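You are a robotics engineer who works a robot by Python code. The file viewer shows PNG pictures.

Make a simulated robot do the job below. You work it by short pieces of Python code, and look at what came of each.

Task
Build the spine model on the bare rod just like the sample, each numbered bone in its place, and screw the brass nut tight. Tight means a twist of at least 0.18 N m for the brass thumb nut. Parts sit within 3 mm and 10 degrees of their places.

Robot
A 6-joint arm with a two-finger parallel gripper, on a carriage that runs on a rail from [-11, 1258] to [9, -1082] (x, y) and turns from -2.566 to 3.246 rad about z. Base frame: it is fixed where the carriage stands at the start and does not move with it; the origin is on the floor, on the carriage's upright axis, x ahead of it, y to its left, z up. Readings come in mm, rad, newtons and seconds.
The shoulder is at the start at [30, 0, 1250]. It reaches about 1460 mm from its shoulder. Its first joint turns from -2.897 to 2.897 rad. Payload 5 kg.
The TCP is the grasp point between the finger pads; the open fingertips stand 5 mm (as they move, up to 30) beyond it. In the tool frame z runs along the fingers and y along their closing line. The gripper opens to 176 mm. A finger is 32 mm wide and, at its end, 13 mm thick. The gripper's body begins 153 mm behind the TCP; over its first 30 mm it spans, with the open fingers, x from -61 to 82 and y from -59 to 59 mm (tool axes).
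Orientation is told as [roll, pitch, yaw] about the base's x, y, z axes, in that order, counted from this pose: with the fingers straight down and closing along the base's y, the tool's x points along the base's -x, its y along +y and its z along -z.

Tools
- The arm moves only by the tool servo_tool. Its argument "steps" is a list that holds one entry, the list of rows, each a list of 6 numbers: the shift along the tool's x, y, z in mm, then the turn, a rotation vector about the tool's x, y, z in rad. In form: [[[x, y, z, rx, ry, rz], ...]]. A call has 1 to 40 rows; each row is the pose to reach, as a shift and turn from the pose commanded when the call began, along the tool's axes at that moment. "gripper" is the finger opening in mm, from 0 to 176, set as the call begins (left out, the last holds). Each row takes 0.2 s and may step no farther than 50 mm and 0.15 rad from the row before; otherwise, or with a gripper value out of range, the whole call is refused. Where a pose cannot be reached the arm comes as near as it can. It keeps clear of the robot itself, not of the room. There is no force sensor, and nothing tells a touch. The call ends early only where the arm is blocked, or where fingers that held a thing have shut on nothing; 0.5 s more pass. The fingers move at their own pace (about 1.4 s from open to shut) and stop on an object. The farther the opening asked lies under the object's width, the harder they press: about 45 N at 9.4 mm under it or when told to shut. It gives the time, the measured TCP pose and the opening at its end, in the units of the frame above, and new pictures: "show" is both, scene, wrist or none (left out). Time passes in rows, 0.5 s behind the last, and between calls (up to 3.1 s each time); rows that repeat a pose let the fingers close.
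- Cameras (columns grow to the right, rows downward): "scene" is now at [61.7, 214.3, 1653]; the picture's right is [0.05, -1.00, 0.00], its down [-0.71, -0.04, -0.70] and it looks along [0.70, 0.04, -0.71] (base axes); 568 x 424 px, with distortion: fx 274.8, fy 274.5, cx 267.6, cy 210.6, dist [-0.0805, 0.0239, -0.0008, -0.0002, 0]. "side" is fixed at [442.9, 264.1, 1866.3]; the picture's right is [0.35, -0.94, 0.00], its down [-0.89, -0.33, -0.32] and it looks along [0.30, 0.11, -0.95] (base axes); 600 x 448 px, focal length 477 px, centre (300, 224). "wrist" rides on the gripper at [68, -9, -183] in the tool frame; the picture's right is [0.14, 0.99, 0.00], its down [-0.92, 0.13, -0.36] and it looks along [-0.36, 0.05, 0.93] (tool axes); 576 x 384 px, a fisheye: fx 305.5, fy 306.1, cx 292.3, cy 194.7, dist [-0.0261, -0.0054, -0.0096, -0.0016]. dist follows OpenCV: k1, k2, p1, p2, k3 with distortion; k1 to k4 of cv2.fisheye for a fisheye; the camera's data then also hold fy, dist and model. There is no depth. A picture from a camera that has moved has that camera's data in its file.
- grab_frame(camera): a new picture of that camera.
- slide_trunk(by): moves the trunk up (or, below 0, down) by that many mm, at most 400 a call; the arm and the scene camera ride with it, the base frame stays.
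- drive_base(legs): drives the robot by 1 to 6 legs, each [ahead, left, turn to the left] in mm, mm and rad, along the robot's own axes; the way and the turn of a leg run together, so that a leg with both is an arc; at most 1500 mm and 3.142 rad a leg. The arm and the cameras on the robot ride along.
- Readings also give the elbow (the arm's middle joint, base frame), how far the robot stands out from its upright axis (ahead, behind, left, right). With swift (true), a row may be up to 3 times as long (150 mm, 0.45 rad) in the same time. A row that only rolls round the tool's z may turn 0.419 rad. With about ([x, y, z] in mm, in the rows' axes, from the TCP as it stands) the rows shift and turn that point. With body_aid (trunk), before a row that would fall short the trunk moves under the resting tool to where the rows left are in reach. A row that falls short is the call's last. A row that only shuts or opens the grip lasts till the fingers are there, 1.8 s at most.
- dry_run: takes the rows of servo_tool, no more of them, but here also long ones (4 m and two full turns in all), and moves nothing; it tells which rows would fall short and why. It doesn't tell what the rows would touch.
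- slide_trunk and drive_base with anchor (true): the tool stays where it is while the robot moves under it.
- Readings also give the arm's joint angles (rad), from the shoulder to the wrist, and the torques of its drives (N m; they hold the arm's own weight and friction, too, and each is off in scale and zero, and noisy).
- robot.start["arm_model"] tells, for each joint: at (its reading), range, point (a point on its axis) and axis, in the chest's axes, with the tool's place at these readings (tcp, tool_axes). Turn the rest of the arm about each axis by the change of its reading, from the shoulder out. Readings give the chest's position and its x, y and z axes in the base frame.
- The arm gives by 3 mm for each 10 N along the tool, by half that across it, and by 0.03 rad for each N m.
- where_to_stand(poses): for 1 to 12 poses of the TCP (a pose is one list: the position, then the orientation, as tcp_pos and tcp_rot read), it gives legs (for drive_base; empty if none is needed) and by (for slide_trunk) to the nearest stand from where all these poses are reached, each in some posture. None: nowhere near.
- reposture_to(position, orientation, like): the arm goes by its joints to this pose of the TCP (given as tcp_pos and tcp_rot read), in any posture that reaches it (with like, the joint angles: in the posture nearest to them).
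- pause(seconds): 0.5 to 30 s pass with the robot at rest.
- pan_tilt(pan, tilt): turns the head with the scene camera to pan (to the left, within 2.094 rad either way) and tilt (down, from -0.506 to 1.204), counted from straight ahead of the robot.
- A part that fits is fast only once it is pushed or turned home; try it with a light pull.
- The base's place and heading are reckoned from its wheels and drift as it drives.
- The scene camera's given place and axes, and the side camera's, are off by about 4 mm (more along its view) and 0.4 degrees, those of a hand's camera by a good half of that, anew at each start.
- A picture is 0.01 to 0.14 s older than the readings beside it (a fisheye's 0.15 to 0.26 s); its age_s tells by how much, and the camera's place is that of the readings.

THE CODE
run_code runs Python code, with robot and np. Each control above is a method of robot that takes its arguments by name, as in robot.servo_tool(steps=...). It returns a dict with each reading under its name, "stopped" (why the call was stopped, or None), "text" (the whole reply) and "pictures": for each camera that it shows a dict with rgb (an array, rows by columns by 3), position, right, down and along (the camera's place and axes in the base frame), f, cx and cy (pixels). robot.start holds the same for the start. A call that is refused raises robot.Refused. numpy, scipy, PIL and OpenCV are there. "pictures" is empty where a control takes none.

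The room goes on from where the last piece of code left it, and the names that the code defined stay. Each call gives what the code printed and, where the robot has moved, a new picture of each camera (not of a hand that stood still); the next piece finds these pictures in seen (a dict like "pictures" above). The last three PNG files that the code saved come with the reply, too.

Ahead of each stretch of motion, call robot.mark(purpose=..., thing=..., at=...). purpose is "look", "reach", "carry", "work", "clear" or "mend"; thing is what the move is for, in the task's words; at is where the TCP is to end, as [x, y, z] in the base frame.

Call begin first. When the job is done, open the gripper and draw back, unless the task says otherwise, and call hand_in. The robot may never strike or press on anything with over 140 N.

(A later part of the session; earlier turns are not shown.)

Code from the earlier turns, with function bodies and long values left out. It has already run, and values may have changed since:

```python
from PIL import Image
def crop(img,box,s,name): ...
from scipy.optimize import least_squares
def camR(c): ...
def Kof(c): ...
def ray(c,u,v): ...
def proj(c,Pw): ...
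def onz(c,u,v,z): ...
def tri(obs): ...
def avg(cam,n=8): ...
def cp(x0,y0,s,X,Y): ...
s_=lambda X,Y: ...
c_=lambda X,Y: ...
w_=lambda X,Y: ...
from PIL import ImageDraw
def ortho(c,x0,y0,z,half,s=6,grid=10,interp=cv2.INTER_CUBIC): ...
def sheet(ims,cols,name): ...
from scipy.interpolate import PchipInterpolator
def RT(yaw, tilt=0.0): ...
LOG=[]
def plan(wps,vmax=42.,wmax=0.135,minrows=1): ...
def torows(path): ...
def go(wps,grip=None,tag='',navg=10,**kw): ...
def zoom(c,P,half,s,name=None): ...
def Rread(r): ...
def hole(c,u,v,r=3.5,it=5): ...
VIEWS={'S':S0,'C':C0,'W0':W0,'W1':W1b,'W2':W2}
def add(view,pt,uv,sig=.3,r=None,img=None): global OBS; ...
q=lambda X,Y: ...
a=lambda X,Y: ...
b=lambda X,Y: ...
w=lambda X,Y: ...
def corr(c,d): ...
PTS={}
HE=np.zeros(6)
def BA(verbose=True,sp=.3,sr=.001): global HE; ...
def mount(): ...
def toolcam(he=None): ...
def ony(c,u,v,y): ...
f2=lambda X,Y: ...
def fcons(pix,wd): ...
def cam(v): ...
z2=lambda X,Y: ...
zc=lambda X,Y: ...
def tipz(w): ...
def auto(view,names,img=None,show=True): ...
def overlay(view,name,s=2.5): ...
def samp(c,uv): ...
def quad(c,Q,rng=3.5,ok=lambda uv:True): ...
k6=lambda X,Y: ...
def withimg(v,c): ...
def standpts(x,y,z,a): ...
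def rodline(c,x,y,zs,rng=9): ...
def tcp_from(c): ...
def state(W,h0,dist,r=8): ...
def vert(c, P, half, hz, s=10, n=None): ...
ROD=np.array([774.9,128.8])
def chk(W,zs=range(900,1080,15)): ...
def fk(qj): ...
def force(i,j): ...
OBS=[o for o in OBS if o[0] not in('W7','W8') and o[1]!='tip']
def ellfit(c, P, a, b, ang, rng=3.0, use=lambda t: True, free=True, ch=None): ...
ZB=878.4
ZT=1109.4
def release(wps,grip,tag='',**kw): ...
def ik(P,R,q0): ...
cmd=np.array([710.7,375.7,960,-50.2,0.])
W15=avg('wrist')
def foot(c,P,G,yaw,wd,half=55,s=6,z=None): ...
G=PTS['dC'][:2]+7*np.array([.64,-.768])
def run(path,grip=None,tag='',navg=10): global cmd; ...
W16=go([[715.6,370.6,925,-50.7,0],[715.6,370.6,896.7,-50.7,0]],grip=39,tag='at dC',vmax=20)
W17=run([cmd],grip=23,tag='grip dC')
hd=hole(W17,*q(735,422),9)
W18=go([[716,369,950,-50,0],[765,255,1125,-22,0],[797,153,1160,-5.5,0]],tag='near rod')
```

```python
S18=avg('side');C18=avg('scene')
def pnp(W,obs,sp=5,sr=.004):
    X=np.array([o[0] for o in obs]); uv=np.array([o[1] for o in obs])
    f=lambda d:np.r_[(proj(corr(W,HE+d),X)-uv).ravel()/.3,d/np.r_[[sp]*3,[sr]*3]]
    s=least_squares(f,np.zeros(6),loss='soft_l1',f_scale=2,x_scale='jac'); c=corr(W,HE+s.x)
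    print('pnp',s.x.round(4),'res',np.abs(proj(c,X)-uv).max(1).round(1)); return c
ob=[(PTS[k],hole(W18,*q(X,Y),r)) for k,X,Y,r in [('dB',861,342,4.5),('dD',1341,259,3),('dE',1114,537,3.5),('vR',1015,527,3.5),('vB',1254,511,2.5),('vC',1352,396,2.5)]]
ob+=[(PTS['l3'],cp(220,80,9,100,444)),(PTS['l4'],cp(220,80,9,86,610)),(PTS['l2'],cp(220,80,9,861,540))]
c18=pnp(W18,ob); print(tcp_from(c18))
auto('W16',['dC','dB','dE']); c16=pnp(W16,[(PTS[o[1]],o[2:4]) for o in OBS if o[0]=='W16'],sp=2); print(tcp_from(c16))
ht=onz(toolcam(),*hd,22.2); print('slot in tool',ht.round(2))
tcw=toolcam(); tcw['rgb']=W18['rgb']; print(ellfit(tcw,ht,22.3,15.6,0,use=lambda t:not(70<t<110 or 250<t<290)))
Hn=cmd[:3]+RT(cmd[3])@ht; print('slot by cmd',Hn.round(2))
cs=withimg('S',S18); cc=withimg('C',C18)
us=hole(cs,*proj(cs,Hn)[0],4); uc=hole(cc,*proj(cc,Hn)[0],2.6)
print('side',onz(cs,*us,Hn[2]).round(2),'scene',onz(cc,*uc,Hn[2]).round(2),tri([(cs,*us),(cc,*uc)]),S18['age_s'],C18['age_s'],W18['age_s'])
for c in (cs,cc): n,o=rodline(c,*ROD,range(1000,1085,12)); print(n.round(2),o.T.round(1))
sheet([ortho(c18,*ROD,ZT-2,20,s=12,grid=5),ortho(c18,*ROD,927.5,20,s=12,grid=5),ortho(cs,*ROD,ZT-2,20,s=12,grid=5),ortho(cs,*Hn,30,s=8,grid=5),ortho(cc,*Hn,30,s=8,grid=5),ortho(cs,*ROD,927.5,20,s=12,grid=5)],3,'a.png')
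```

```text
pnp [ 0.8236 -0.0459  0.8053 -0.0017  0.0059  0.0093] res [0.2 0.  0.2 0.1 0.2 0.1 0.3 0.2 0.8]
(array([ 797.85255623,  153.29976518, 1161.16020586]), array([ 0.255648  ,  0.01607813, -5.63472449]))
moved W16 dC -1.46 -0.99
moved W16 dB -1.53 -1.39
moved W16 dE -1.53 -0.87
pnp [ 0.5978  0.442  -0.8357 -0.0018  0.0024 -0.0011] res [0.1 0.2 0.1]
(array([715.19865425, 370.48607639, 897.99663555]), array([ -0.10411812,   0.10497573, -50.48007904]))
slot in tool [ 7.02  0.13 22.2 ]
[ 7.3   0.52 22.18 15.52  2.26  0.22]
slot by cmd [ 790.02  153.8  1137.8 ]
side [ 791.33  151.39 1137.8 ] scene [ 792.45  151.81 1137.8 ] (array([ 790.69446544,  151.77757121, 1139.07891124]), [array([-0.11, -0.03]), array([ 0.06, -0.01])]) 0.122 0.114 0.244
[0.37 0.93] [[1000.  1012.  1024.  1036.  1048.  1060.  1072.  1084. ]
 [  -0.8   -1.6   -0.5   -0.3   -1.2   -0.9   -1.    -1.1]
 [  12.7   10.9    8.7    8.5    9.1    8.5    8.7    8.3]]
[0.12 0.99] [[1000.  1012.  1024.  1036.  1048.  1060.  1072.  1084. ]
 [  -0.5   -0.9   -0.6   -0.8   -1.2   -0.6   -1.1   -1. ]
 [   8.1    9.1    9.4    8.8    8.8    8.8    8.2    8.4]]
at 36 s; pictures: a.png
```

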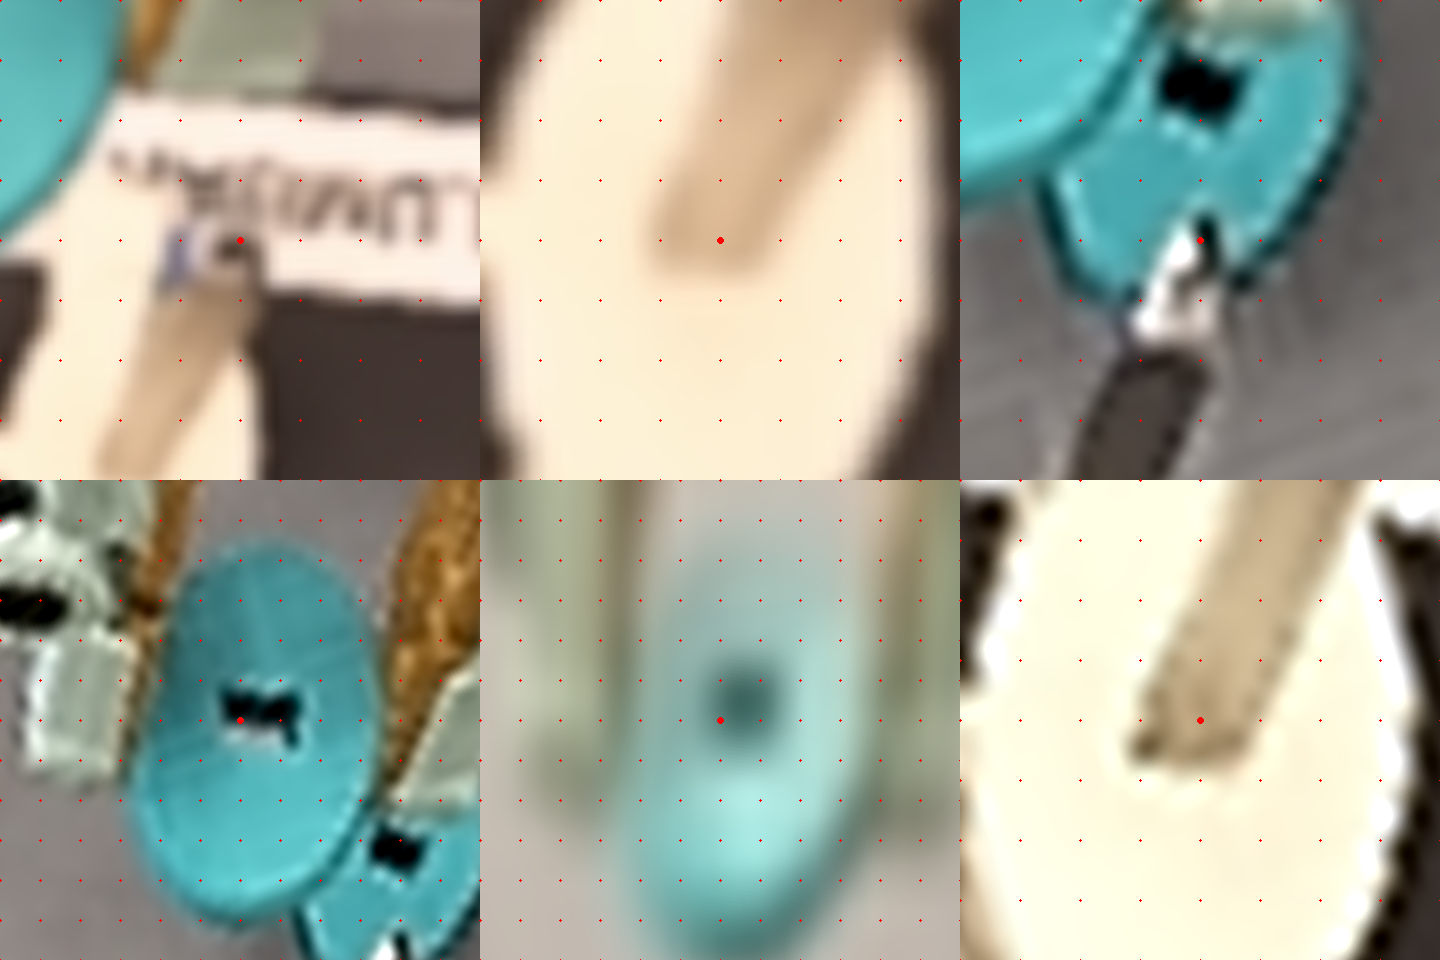

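```python
def plan(wps,vmax=42.,wmax=0.135,minrows=1,soft=True):
    Q=np.array([cmd]+[np.array(w,float) for w in wps])
    def cost(a,b): return max(np.linalg.norm(a[:3]-b[:3])/vmax,np.radians(np.hypot(a[3]-b[3],a[4]-b[4]))/wmax)
    t=np.r_[0,np.cumsum([max(cost(Q[i],Q[i+1]),1e-4) for i in range(len(Q)-1)])]
    f=PchipInterpolator(t,Q); tt=np.linspace(0,t[-1],600); D=f(tt)
    L=np.r_[0,np.cumsum([cost(D[i],D[i+1])+1e-12 for i in range(len(D)-1)])]
    n=minrows
    while True:
        w=np.ones(n)
        if n>=3: w[0]=w[-1]=.5
        if n>=7: w[0]=w[-1]=.35; w[1]=w[-2]=.75
        if soft and n>=4: w[-1]=.08; w[-2]=.4; w[-3]=min(w[-3],.8)
        if w.sum()>=L[-1]: break
        n+=1
    return f(np.interp(np.cumsum(w)/w.sum()*L[-1],L,tt))
W19=go([[782.5,130,1149,-5.2,0],[781.6,128.5,1143,-5.2,0]],tag='over tip',vmax=16)
def look(W,ht,name='a.png'):
    Sx=avg('side',4);Cx=avg('scene',4); cs=withimg('S',Sx); cc=withimg('C',Cx); Hn=cmd[:3]+RT(cmd[3])@ht
    tc=toolcam(); R=RT(cmd[3]); cw=dict(tc); cw['position']=cmd[:3]+R@tc['position']; cw['right'],cw['down'],cw['along']=(R@camR(tc)).T; cw['rgb']=W['rgb']
    print('slot by cmd',Hn.round(2))
    sheet([ortho(cw,*Hn,12,s=20,grid=2),ortho(cw,Hn[0],Hn[1],ZT-2,12,s=20,grid=2),ortho(cw,*ROD,ZB,100,s=2.4,grid=10),ortho(cs,*Hn,40,s=6,grid=5),vert(cs,[Hn[0],Hn[1],ZT-25],20,60,4),vert(cc,[Hn[0],Hn[1],ZT-10],25,40,6)],3,name)
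    return cw,cs,cc
cw,cs,cc=look(W19,ht)
```

```text
18 over tip rows 5 t 37.9 cmd [ 781.6  128.5 1143.    -5.2    0. ] err [ 0.2 -1.7  1.7] rot [-0.17 -0.17 -5.21] w 31.1 tq [-11.38, -54.44, 1.88, -21.15, -0.36, 0.54, 0.3]
slot by cmd [ 774.62  129.27 1120.8 ]
at 38 s; pictures: scene, wrist, side, a.png
```

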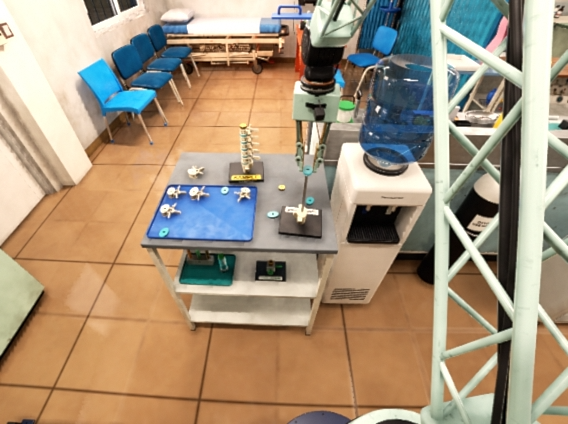

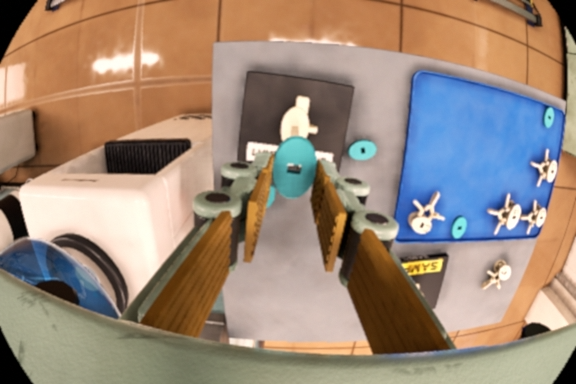

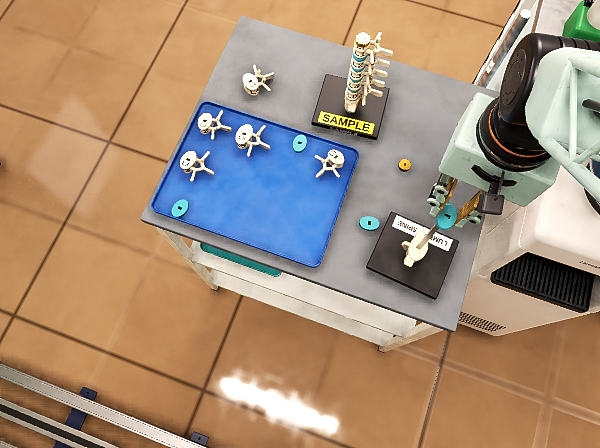

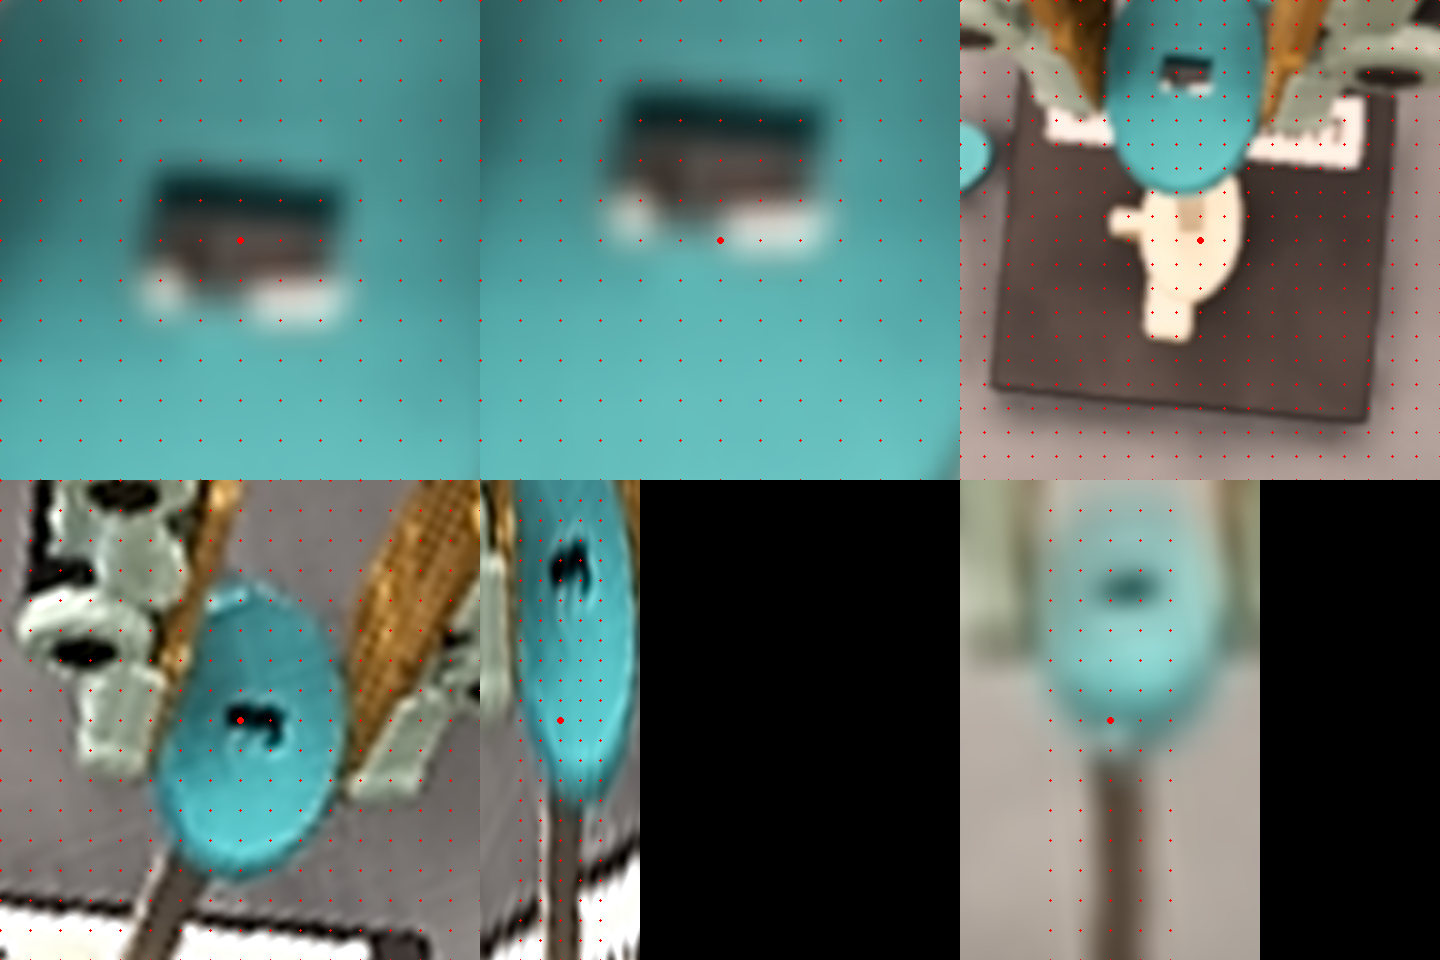

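```python
def fz(ref): return force(-1,ref)
iref=len(LOG)-1
W20=run([np.array([781.9,129.8,z,-5.2,0]) for z in (1141.5,1138,1134.5,1133)],tag='enter'); f=fz(iref); print(f)
cw,cs,cc=look(W20,ht)
```

```text
19 enter rows 4 t 39.1 cmd [ 781.9  129.8 1133.    -5.2    0. ] err [ 1.1  0.4 -0.2] rot [-0.17 -0.06 -5.21] w 31.1 tq [-12.68, -55.2, 2.55, -22.14, -0.34, 0.51, 0.36]
[-0.1 -0.4 -1.6]
slot by cmd [ 774.92  130.57 1110.8 ]
at 39 s; pictures: scene, wrist, side, a.png
```

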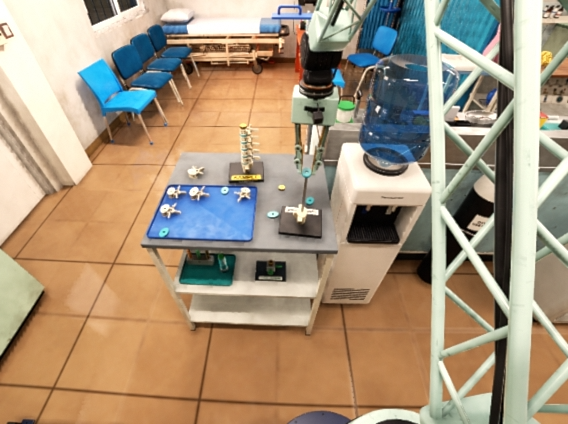

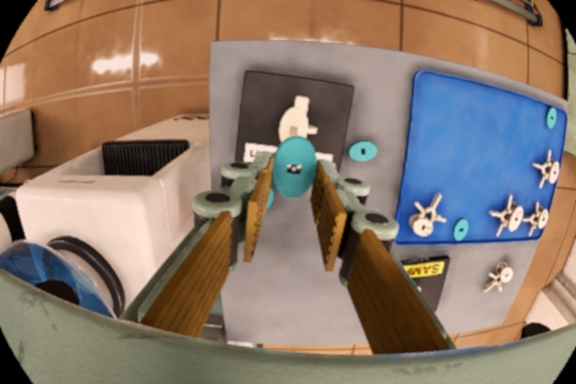

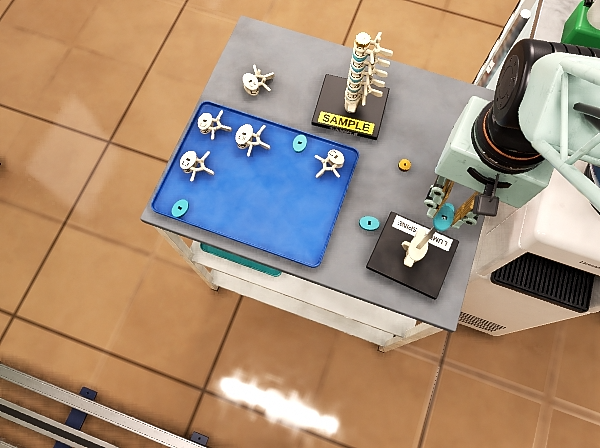

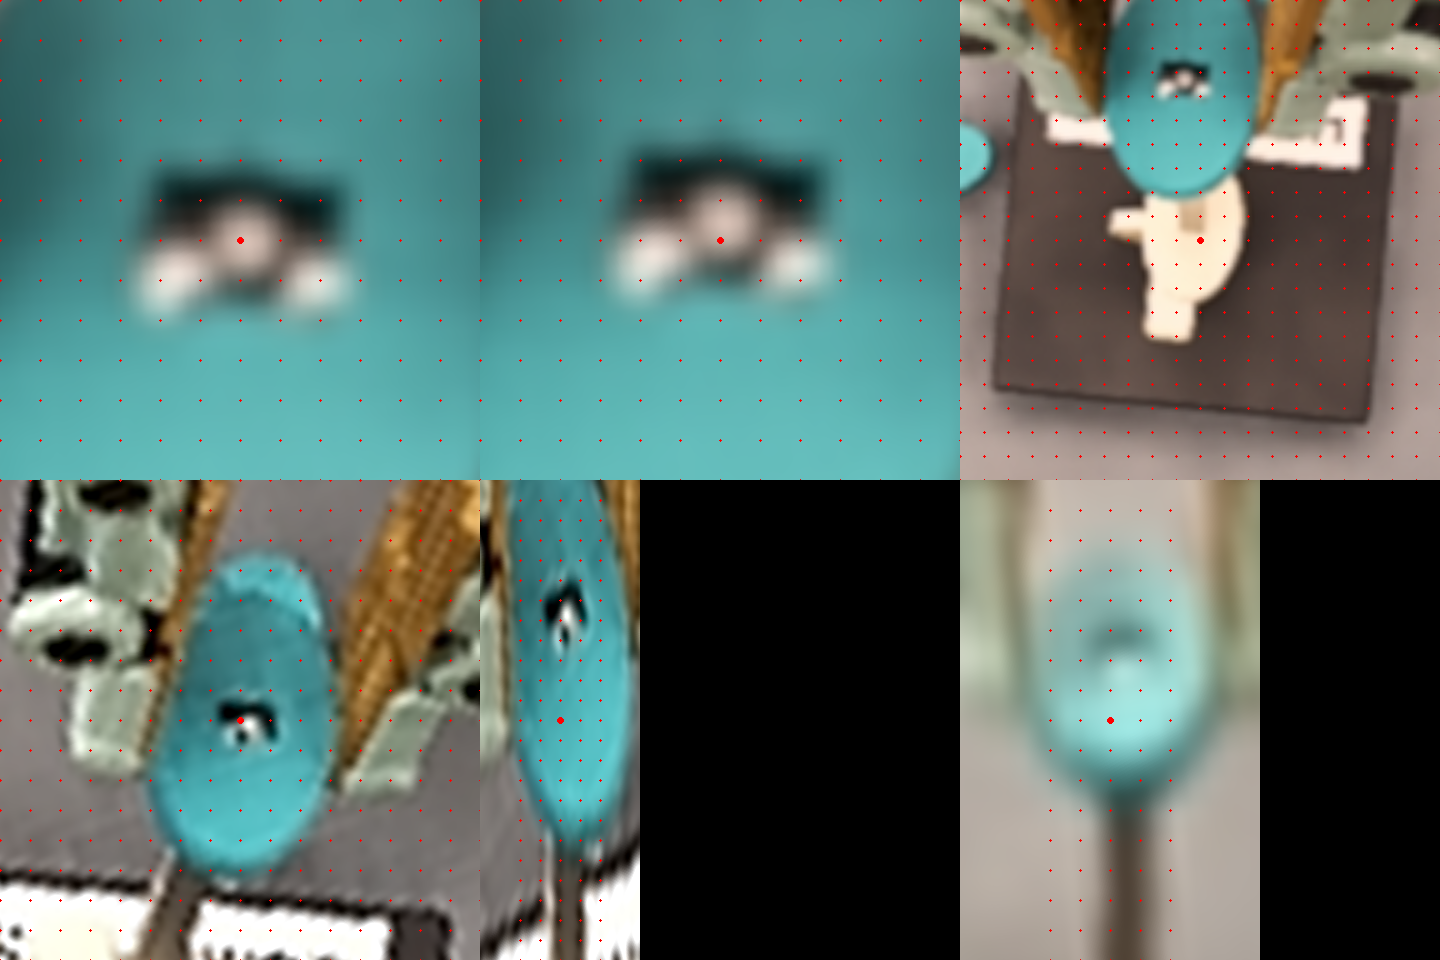

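```python
W21=go([[782.1,129.8,1100,-5.2,0]],tag='shoulder',vmax=12,soft=False); f=fz(iref); print(f)
assert f[2]<8 and LOG[-1]['r']['tcp_pos'][2]-cmd[2]<3
W22=go([[782.1+.15*f[0],129.8+.15*f[1],963,-5.2,0]],tag='down',vmax=28); print(fz(iref),fz(14))
crop(W22['rgb'],(170,60,420,384),4,'a.png')
def vfit(k,views,a,b,ang):
    for v in views:
        c=cam(v) if isinstance(v,str) else v; print(k,ellfit(c,PTS[k],a,b,ang+90,rng=3,use=lambda t:not(215<t<325)))
sheet([ortho(withimg('S',S18),*PTS[k],60,s=4) for k in ('vB','vT','vC','vA','vR')]+[ortho(cam('W15'),*PTS['vB'],60,s=4)],3,'b.png')
```

```text
20 shoulder rows 4 t 40.3 cmd [ 782.1  129.8 1100.    -5.2    0. ] err [ 0.4 -0.4  0.9] rot [-0.17 -0.17 -5.21] w 31.1 tq [-12.21, -56.3, 1.13, -22.31, -0.28, 0.69, 0.52]
[ 0.5 -0.4 -3.2]
21 down rows 8 t 42.2 cmd [782.2 129.7 963.   -5.2   0. ] err [1.5 0.4 0.9] rot [-0.17 -0.06 -5.21] w 31.1 tq [-11.79, -61.79, 1.35, -16.16, -0.18, 0.56, 0.1]
[ 1.1 -0.7 -2. ] [0.1 0.3 2.5]
at 42 s; pictures: scene, wrist, side, a.png, b.png
```

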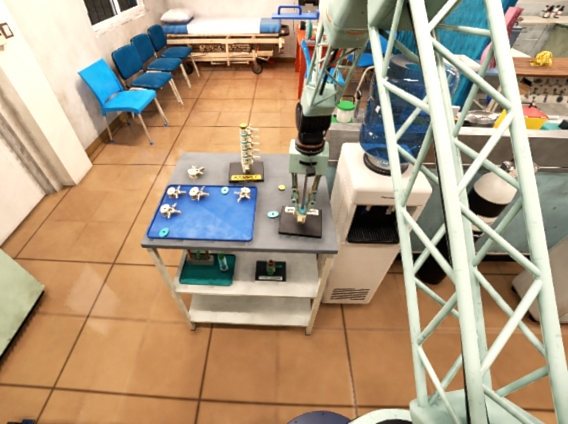

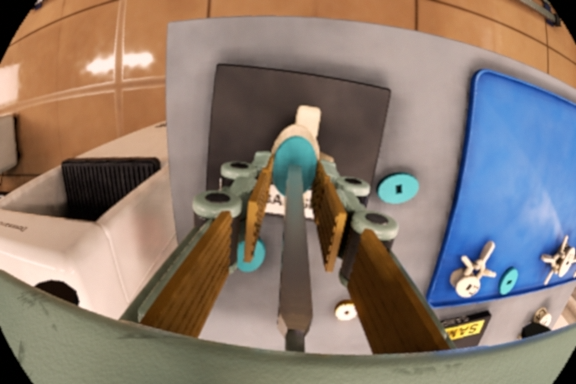

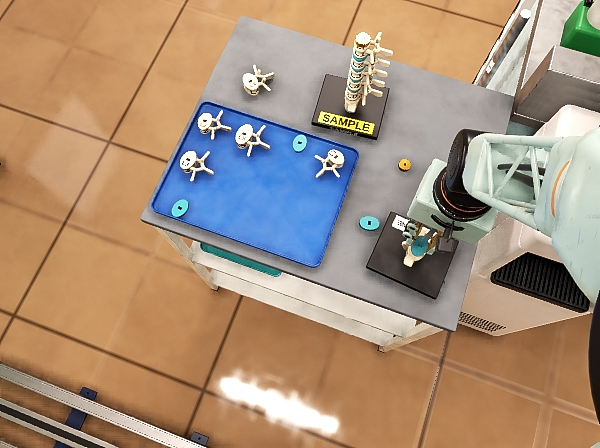

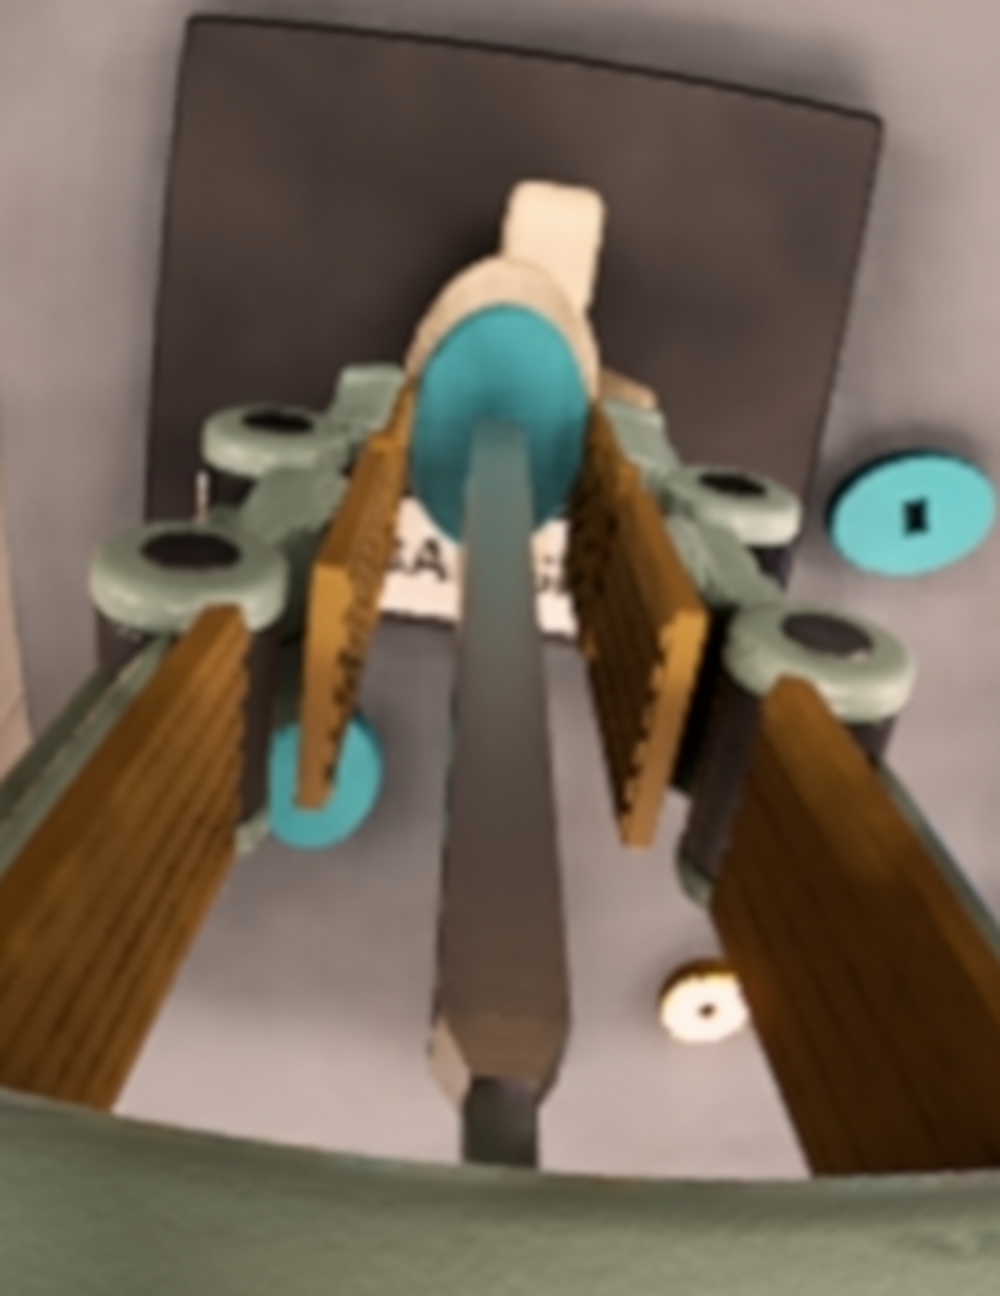

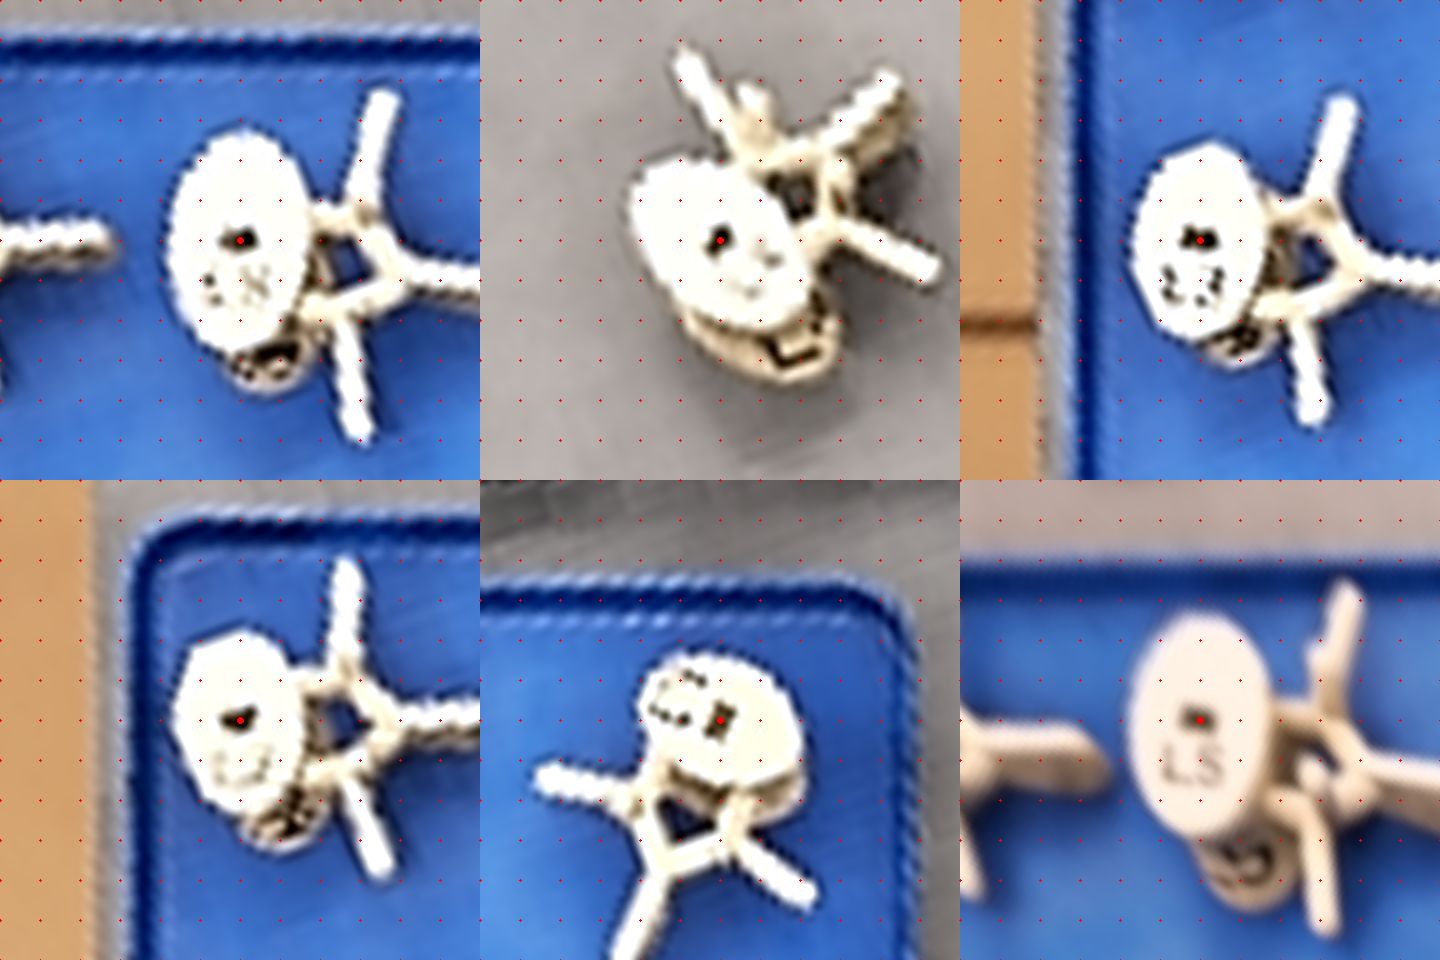

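```python
robot.mark(purpose='clear',thing='first disc',at=[830,128,1010])
W23=release([[792,129,985,-5.2,0],[830,128,1010,-8,0]],69,'release d1',soft=False)
robot.mark(purpose='reach',thing='bone L5',at=[909.4,575.6,896.5])
W24=go([[865,300,1020,-45,0],[909.4,575.6,945,-94.1,0]],tag='hover L5')
VIEWS['W24']=W24; overlay('W24','a.png')
crop(W23['rgb'],(220,40,380,200),6,'b.png')
def cmdcam(W,cm=None):
    cm=cmd if cm is None else cm
    tc=toolcam(); R=RT(cm[3],cm[4]); cw=dict(tc); cw['position']=cm[:3]+R@tc['position']; cw['right'],cw['down'],cw['along']=(R@camR(tc)).T; cw['rgb']=W['rgb']; return cw
cw=cmdcam(W24); P=PTS['vB']; u=hole(cw,*proj(cw,P)[0],8); Pn=onz(cw,*u,P[2]); print(Pn.round(1),ellfit(cw,Pn,27.5,17.5,-4,use=lambda t:not(215<t<325)))
foot(cw,Pn,Pn,-94.1,69,half=75,s=6).save('c.png')
```

```text
22 release d1 rows 3 t 43.8 cmd [ 830.  128. 1010.   -8.    0.] err [-0.4  0.1  2.1] rot [-0.11  0.11 -8.08] w 69.3 tq [-12.8, -64.28, 0.91, -18.36, 0.06, 0.59, 0.15]
23 hover L5 rows 15 t 47.2 cmd [909.4 575.6 945.  -94.1   0. ] err [0.4 0.9 0. ] rot [ -0.06  -0.29 -93.85] w 69.3 tq [-11.36, -82.6, 2.54, -24.55, -0.25, 0.73, 0.19]
[908.4 575.1 891.7] [908.89 575.67  27.04  17.03  -5.89   0.11]
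at 47 s; pictures: scene, wrist, side, a.png, b.png, c.png
```

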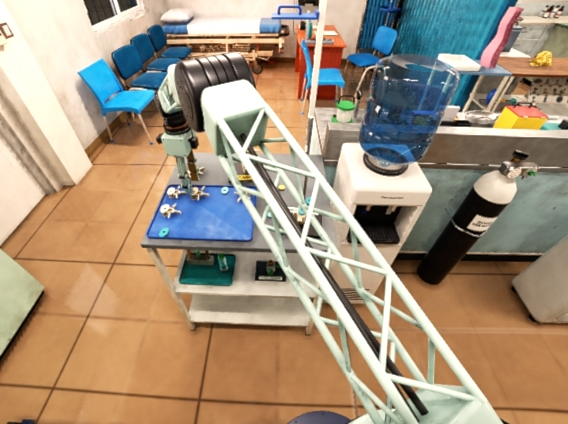

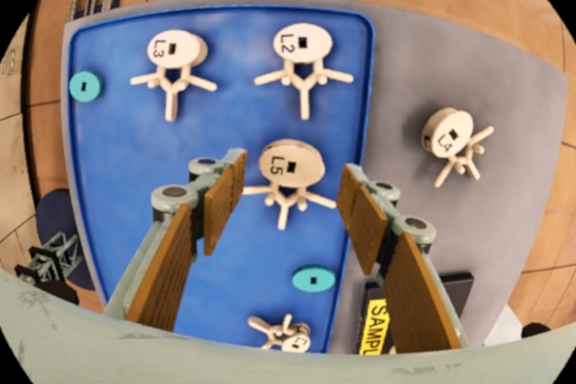

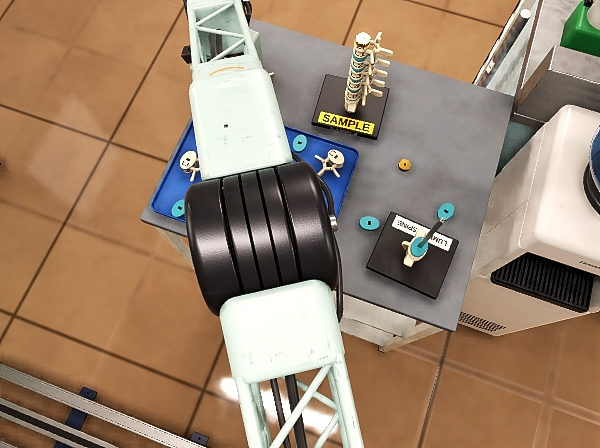

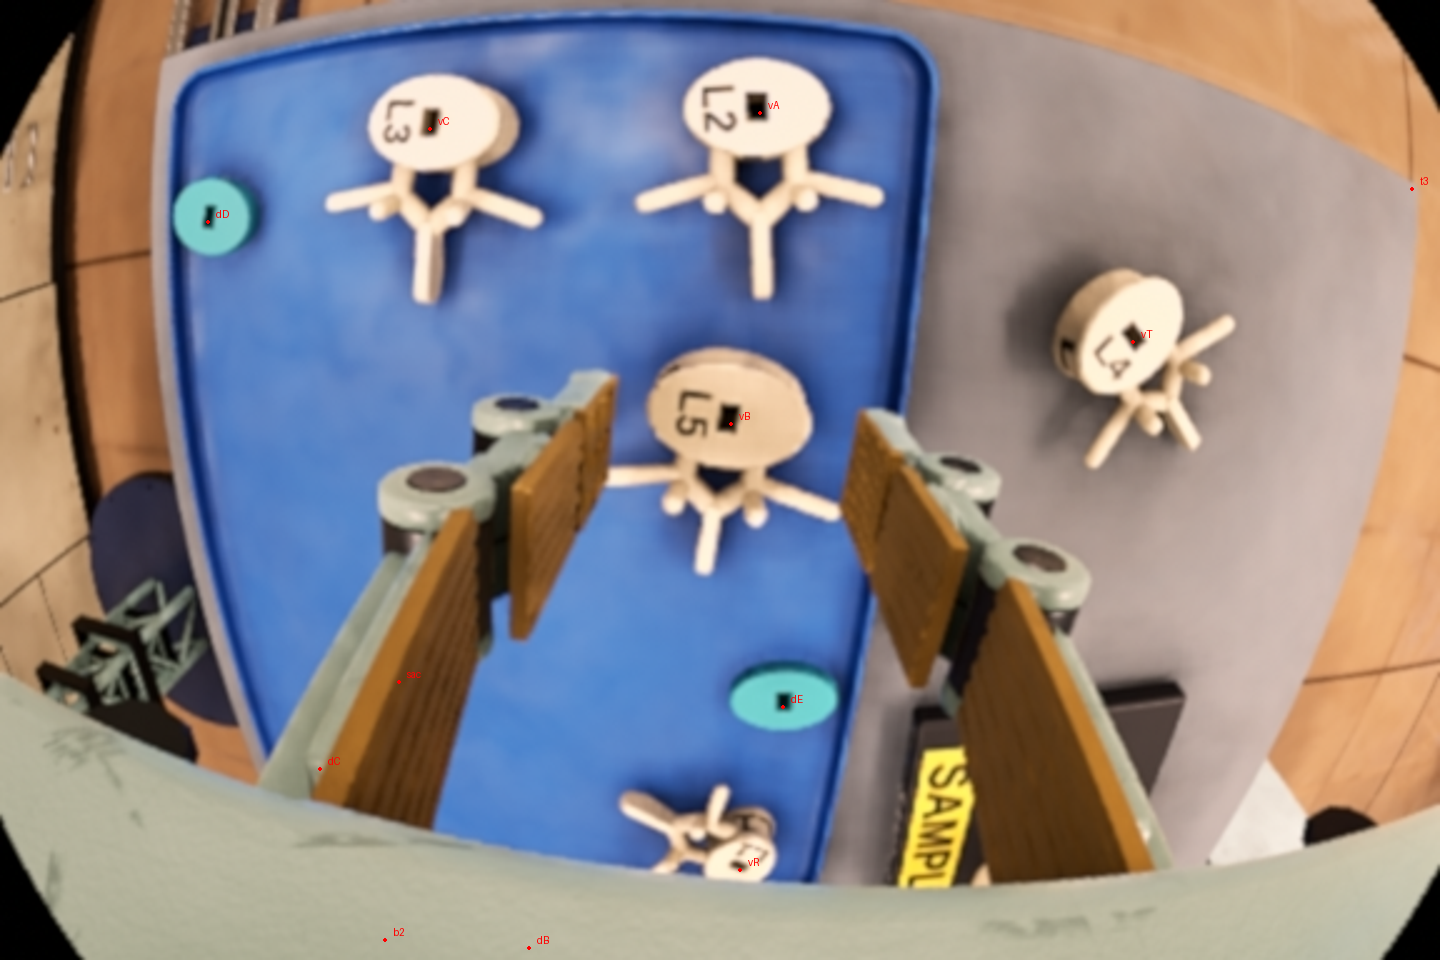

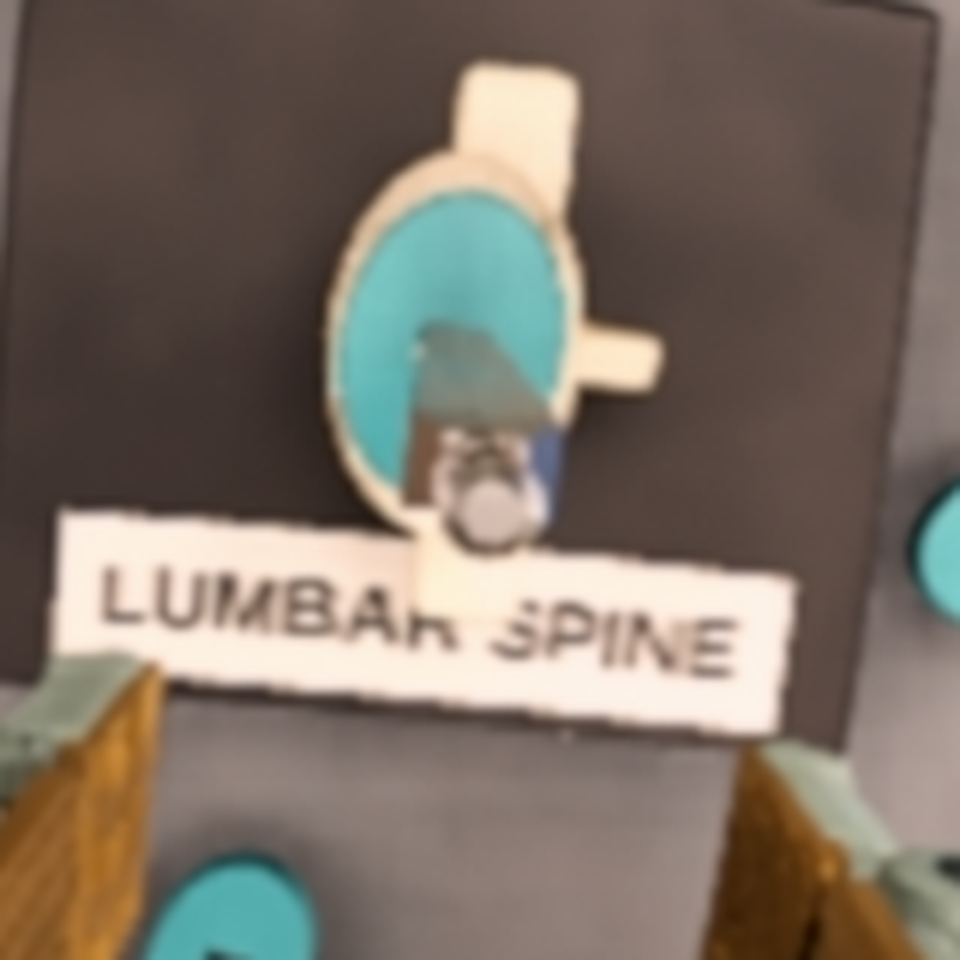

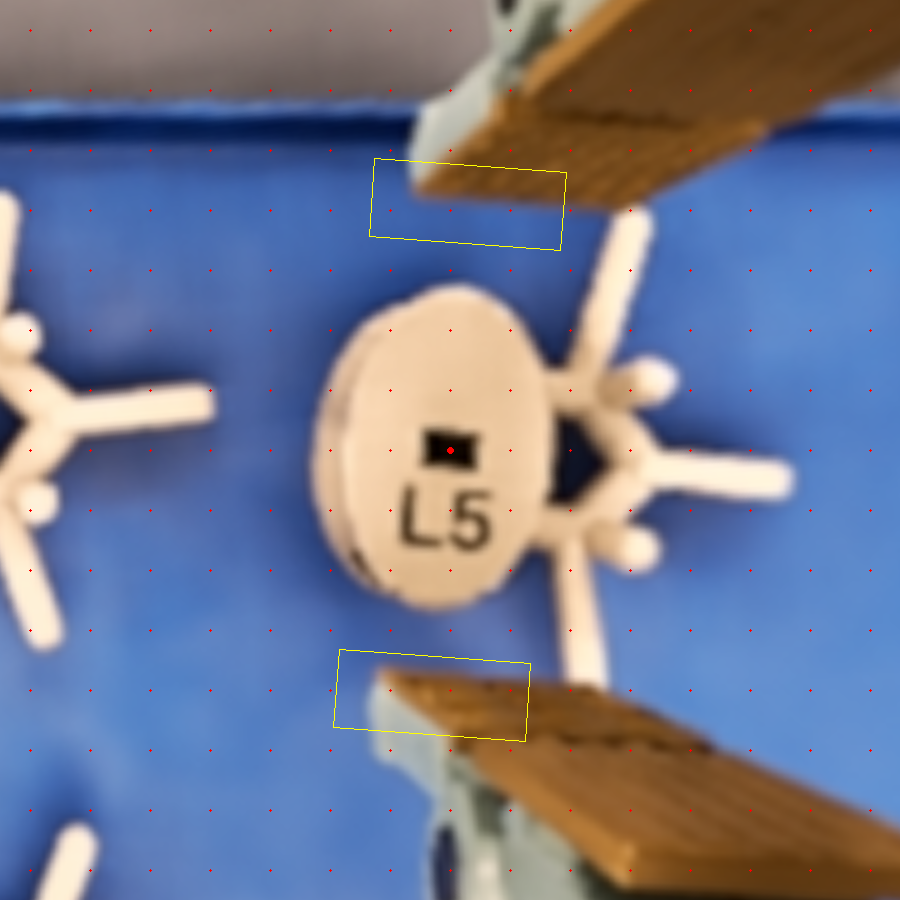

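```python
for k,X,Y,r in [('vC',430,121,7),('vA',757,106,8),('vB',729,418,8),('vT',1132,334,6),('dD',209,216,5.5),('dE',783,702,6)]: add('W24',k,q(X,Y),.3,r=r)
add('W24','t3',q(1413,180),.8)
BA(False,sp=.8,sr=.003); print({k:PTS[k].round(1).tolist() for k in PTS if k[0] in 'dvn' or k=='l1'}); print(tcp_from(cam('W24')))
VD={'vB':(27,17,-5),'vT':(25.7,16.3,49),'vC':(24.5,15.6,-5),'vA':(23,15,6.6)}
for k,(a_,b_,an) in VD.items(): print(k,ellfit(cam('W24'),PTS[k],a_,b_,an,use=lambda t:not(215<t<325)))
print('vR',ellfit(cam('W14'),PTS['vR'],22,14.5,246.3,use=lambda t:not(215<t<325)))
robot.mark(purpose='reach',thing='bone L5',at=[909,577.4,896.7])
W25=go([[909,577.4,896.7,-95.3,0]],tag='at L5',vmax=24); print(force(-1,-2))
def slot_tool(W,zt,x0=0,r=9):
    tc=toolcam(); tc['rgb']=W['rgb']; u=hole(tc,*proj(tc,[x0,0,zt])[0],r); return onz(tc,*u,zt),tc
zt=896.7+.6-PTS['vB'][2]; h,tc=slot_tool(W25,zt,-2); print(h.round(2))
assert abs(h[1])<2.5
W26=run([cmd],grip=46,tag='grip L5'); ht,tc=slot_tool(W26,zt,-2); print(ht.round(2),ellfit(tc,ht,27,17,-90,use=lambda t:30<t<150 or 195<t<215 or 325<t<345))
sheet([Image.fromarray(c['rgb']).crop((210,130,380,270)).resize((765,630),Image.BICUBIC) for c in (W25,W26)],2,'a.png')
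```

```text
moved W24 vT 0.72 1.07
HE [-0.6395  1.711  -1.2435  0.0045  0.0012 -0.0023] sd [0.3511 0.5135 0.9792 0.0014 0.0014 0.0014] cost 43.0 203
{'dA': [896.4, 87.0, 869.9], 'dB': [811.1, 238.3, 869.9], 'dC': [710.8, 376.0, 874.3], 'dD': [695.7, 644.6, 874.3], 'dE': [940.4, 450.9, 874.3], 'nut': [974.2, 205.0, 871.5], 'vR': [929.2, 358.6, 888.3], 'vT': [1049.3, 617.8, 887.7], 'vA': [910.1, 676.3, 888.4], 'vB': [908.7, 575.6, 892.3], 'vC': [804.8, 670.4, 890.0], 'l1': [846.7, 188.0, 878.6]}
(array([909.89047167, 576.72918554, 945.35301771]), array([ -0.36814831,  -0.37568092, -93.88522339]))
vB [908.99 576.28  27.07  17.12  -5.47   0.1 ]
vT [1049.02  617.9    25.63   16.68   51.05    0.16]
vC [805.07 670.38  24.03  16.57  -5.22   0.1 ]
vA [910.22 676.13  22.74  16.25   6.63   0.09]
vR [928.85 358.38  21.14  15.66 244.09   0.11]
24 at L5 rows 5 t 48.5 cmd [909.  577.4 896.7 -95.3   0. ] err [ 0.4  0.2 -0.1] rot [  0.     0.17 -95.23] w 69.3 tq [-12.25, -81.71, 1.56, -23.48, -0.16, 0.56, 0.39]
[-0.1 -0.6  1.8]
[-2.86 -0.82  5.  ]
25 grip L5 rows 1 t 50.0 cmd [909.  577.4 896.7 -95.3   0. ] err [ 0.4  0.3 -0.6] rot [  0.     0.17 -95.23] w 54.1 tq [-10.54, -81.35, 1.68, -22.93, -0.14, 0.63, 0.17]
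[-3.08  0.03  5.  ] [ -2.12   0.31  26.83  16.97 -88.87   0.12]
at 50 s; pictures: scene, wrist, side, a.png
```

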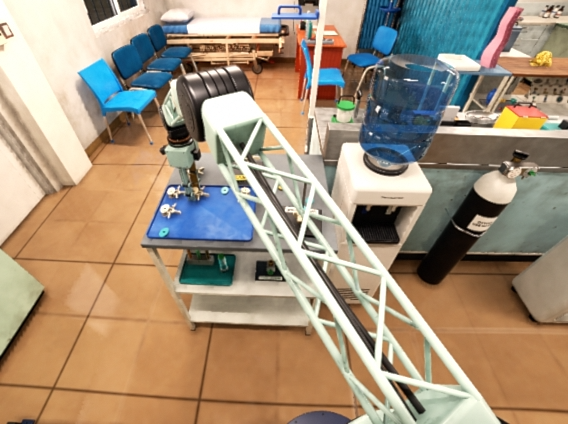

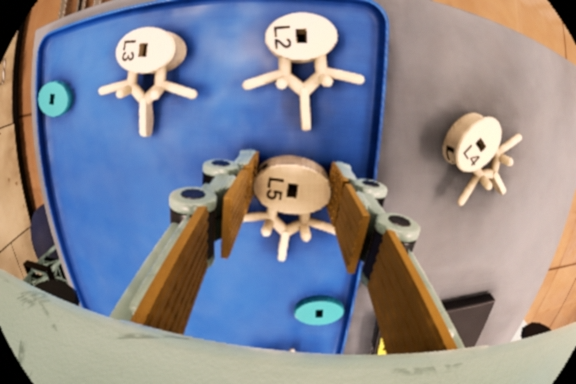

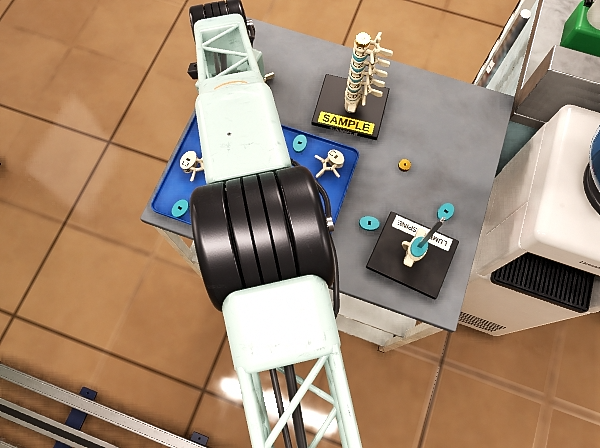

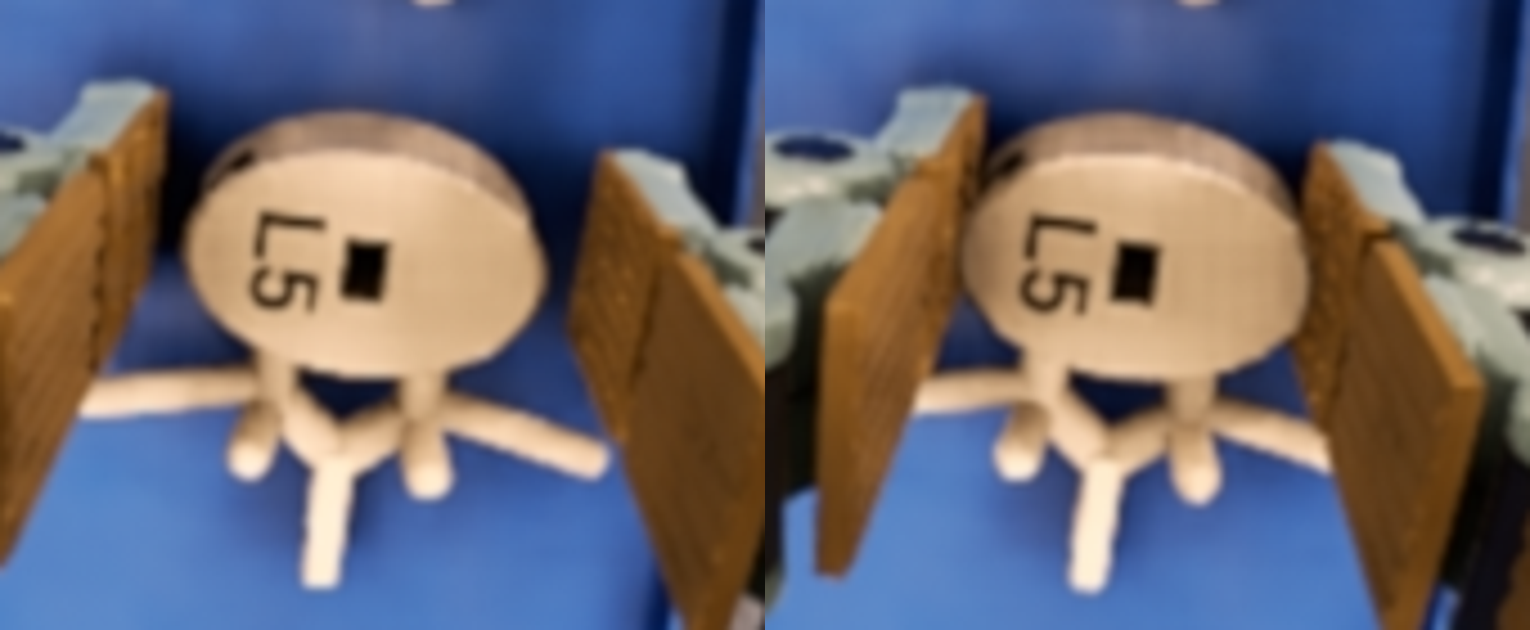

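```python
def tgt(T,yaw,ht): return np.array(T)-(RT(yaw)@ht)[:2]
YW=85.3; G=tgt([775.3,130.3],YW,ht); print(G)
robot.mark(purpose='carry',thing='bone L5',at=[float(G[0]),float(G[1]),968])
W27=go([[908,576,950,-93,0],[850,350,1125,-10,0],[G[0]+4,G[1]+12,1165,72,0],[*G,1146,YW,0]],tag='L5 over tip')
h,tc=slot_tool(W27,zt,-2); print(h.round(2),ellfit(tc,ht,27,17,-90,use=lambda t:30<t<150 or 195<t<215 or 325<t<345))
def lookv(W,ht,name='a.png'):
    Sx=avg('side',4);Cx=avg('scene',4); cs=withimg('S',Sx); cc=withimg('C',Cx); Hn=cmd[:3]+RT(cmd[3])@ht; cw=cmdcam(W)
    print('slot by cmd',Hn.round(2))
    sheet([Image.fromarray(W['rgb']).crop((215,70,385,270)).resize((680,800),Image.BICUBIC),vert(cs,[Hn[0],Hn[1],ZT-20],40,100,4),vert(cc,[Hn[0],Hn[1],ZT],40,60,6.6)],3,name)
    return cw,cs,cc
cw,cs,cc=lookv(W27,ht); VIEWS['W27']=W27; overlay('W27','b.png')
```

```text
[775.07732808 127.23118713]
Traceback (most recent call last):
  File "code39", line 5, in <module>
    W27=go([[908,576,950,-93,0],[850,350,1125,-10,0],[G[0]+4,G[1]+12,1165,72,0],[*G,1146,YW,0]],tag='L5 over tip')
  File "code5", line 36, in go
    def go(wps,grip=None,tag='',navg=10,**kw): return run(plan(wps,**kw),grip,tag,navg)
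                                                      ~~~^^^^^^^^^^^^^^^^^^^^^^^^^^^^^^
  File "code31", line 9, in run
    if 'every row is in reach' not in t: raise RuntimeError(t)
                                         ^^^^^^^^^^^^^^^^^^^^^
RuntimeError: would fall short: row 27, 28 (row 27: joint 6 at its end (1 is at the shoulder); short by 2.0 mm and 1.937 rad; another posture of the arm reaches the last pose; with body_aid the robot looks for a place from which the rows are in reach)
at 50 s; pictures: scene, wrist, side
```

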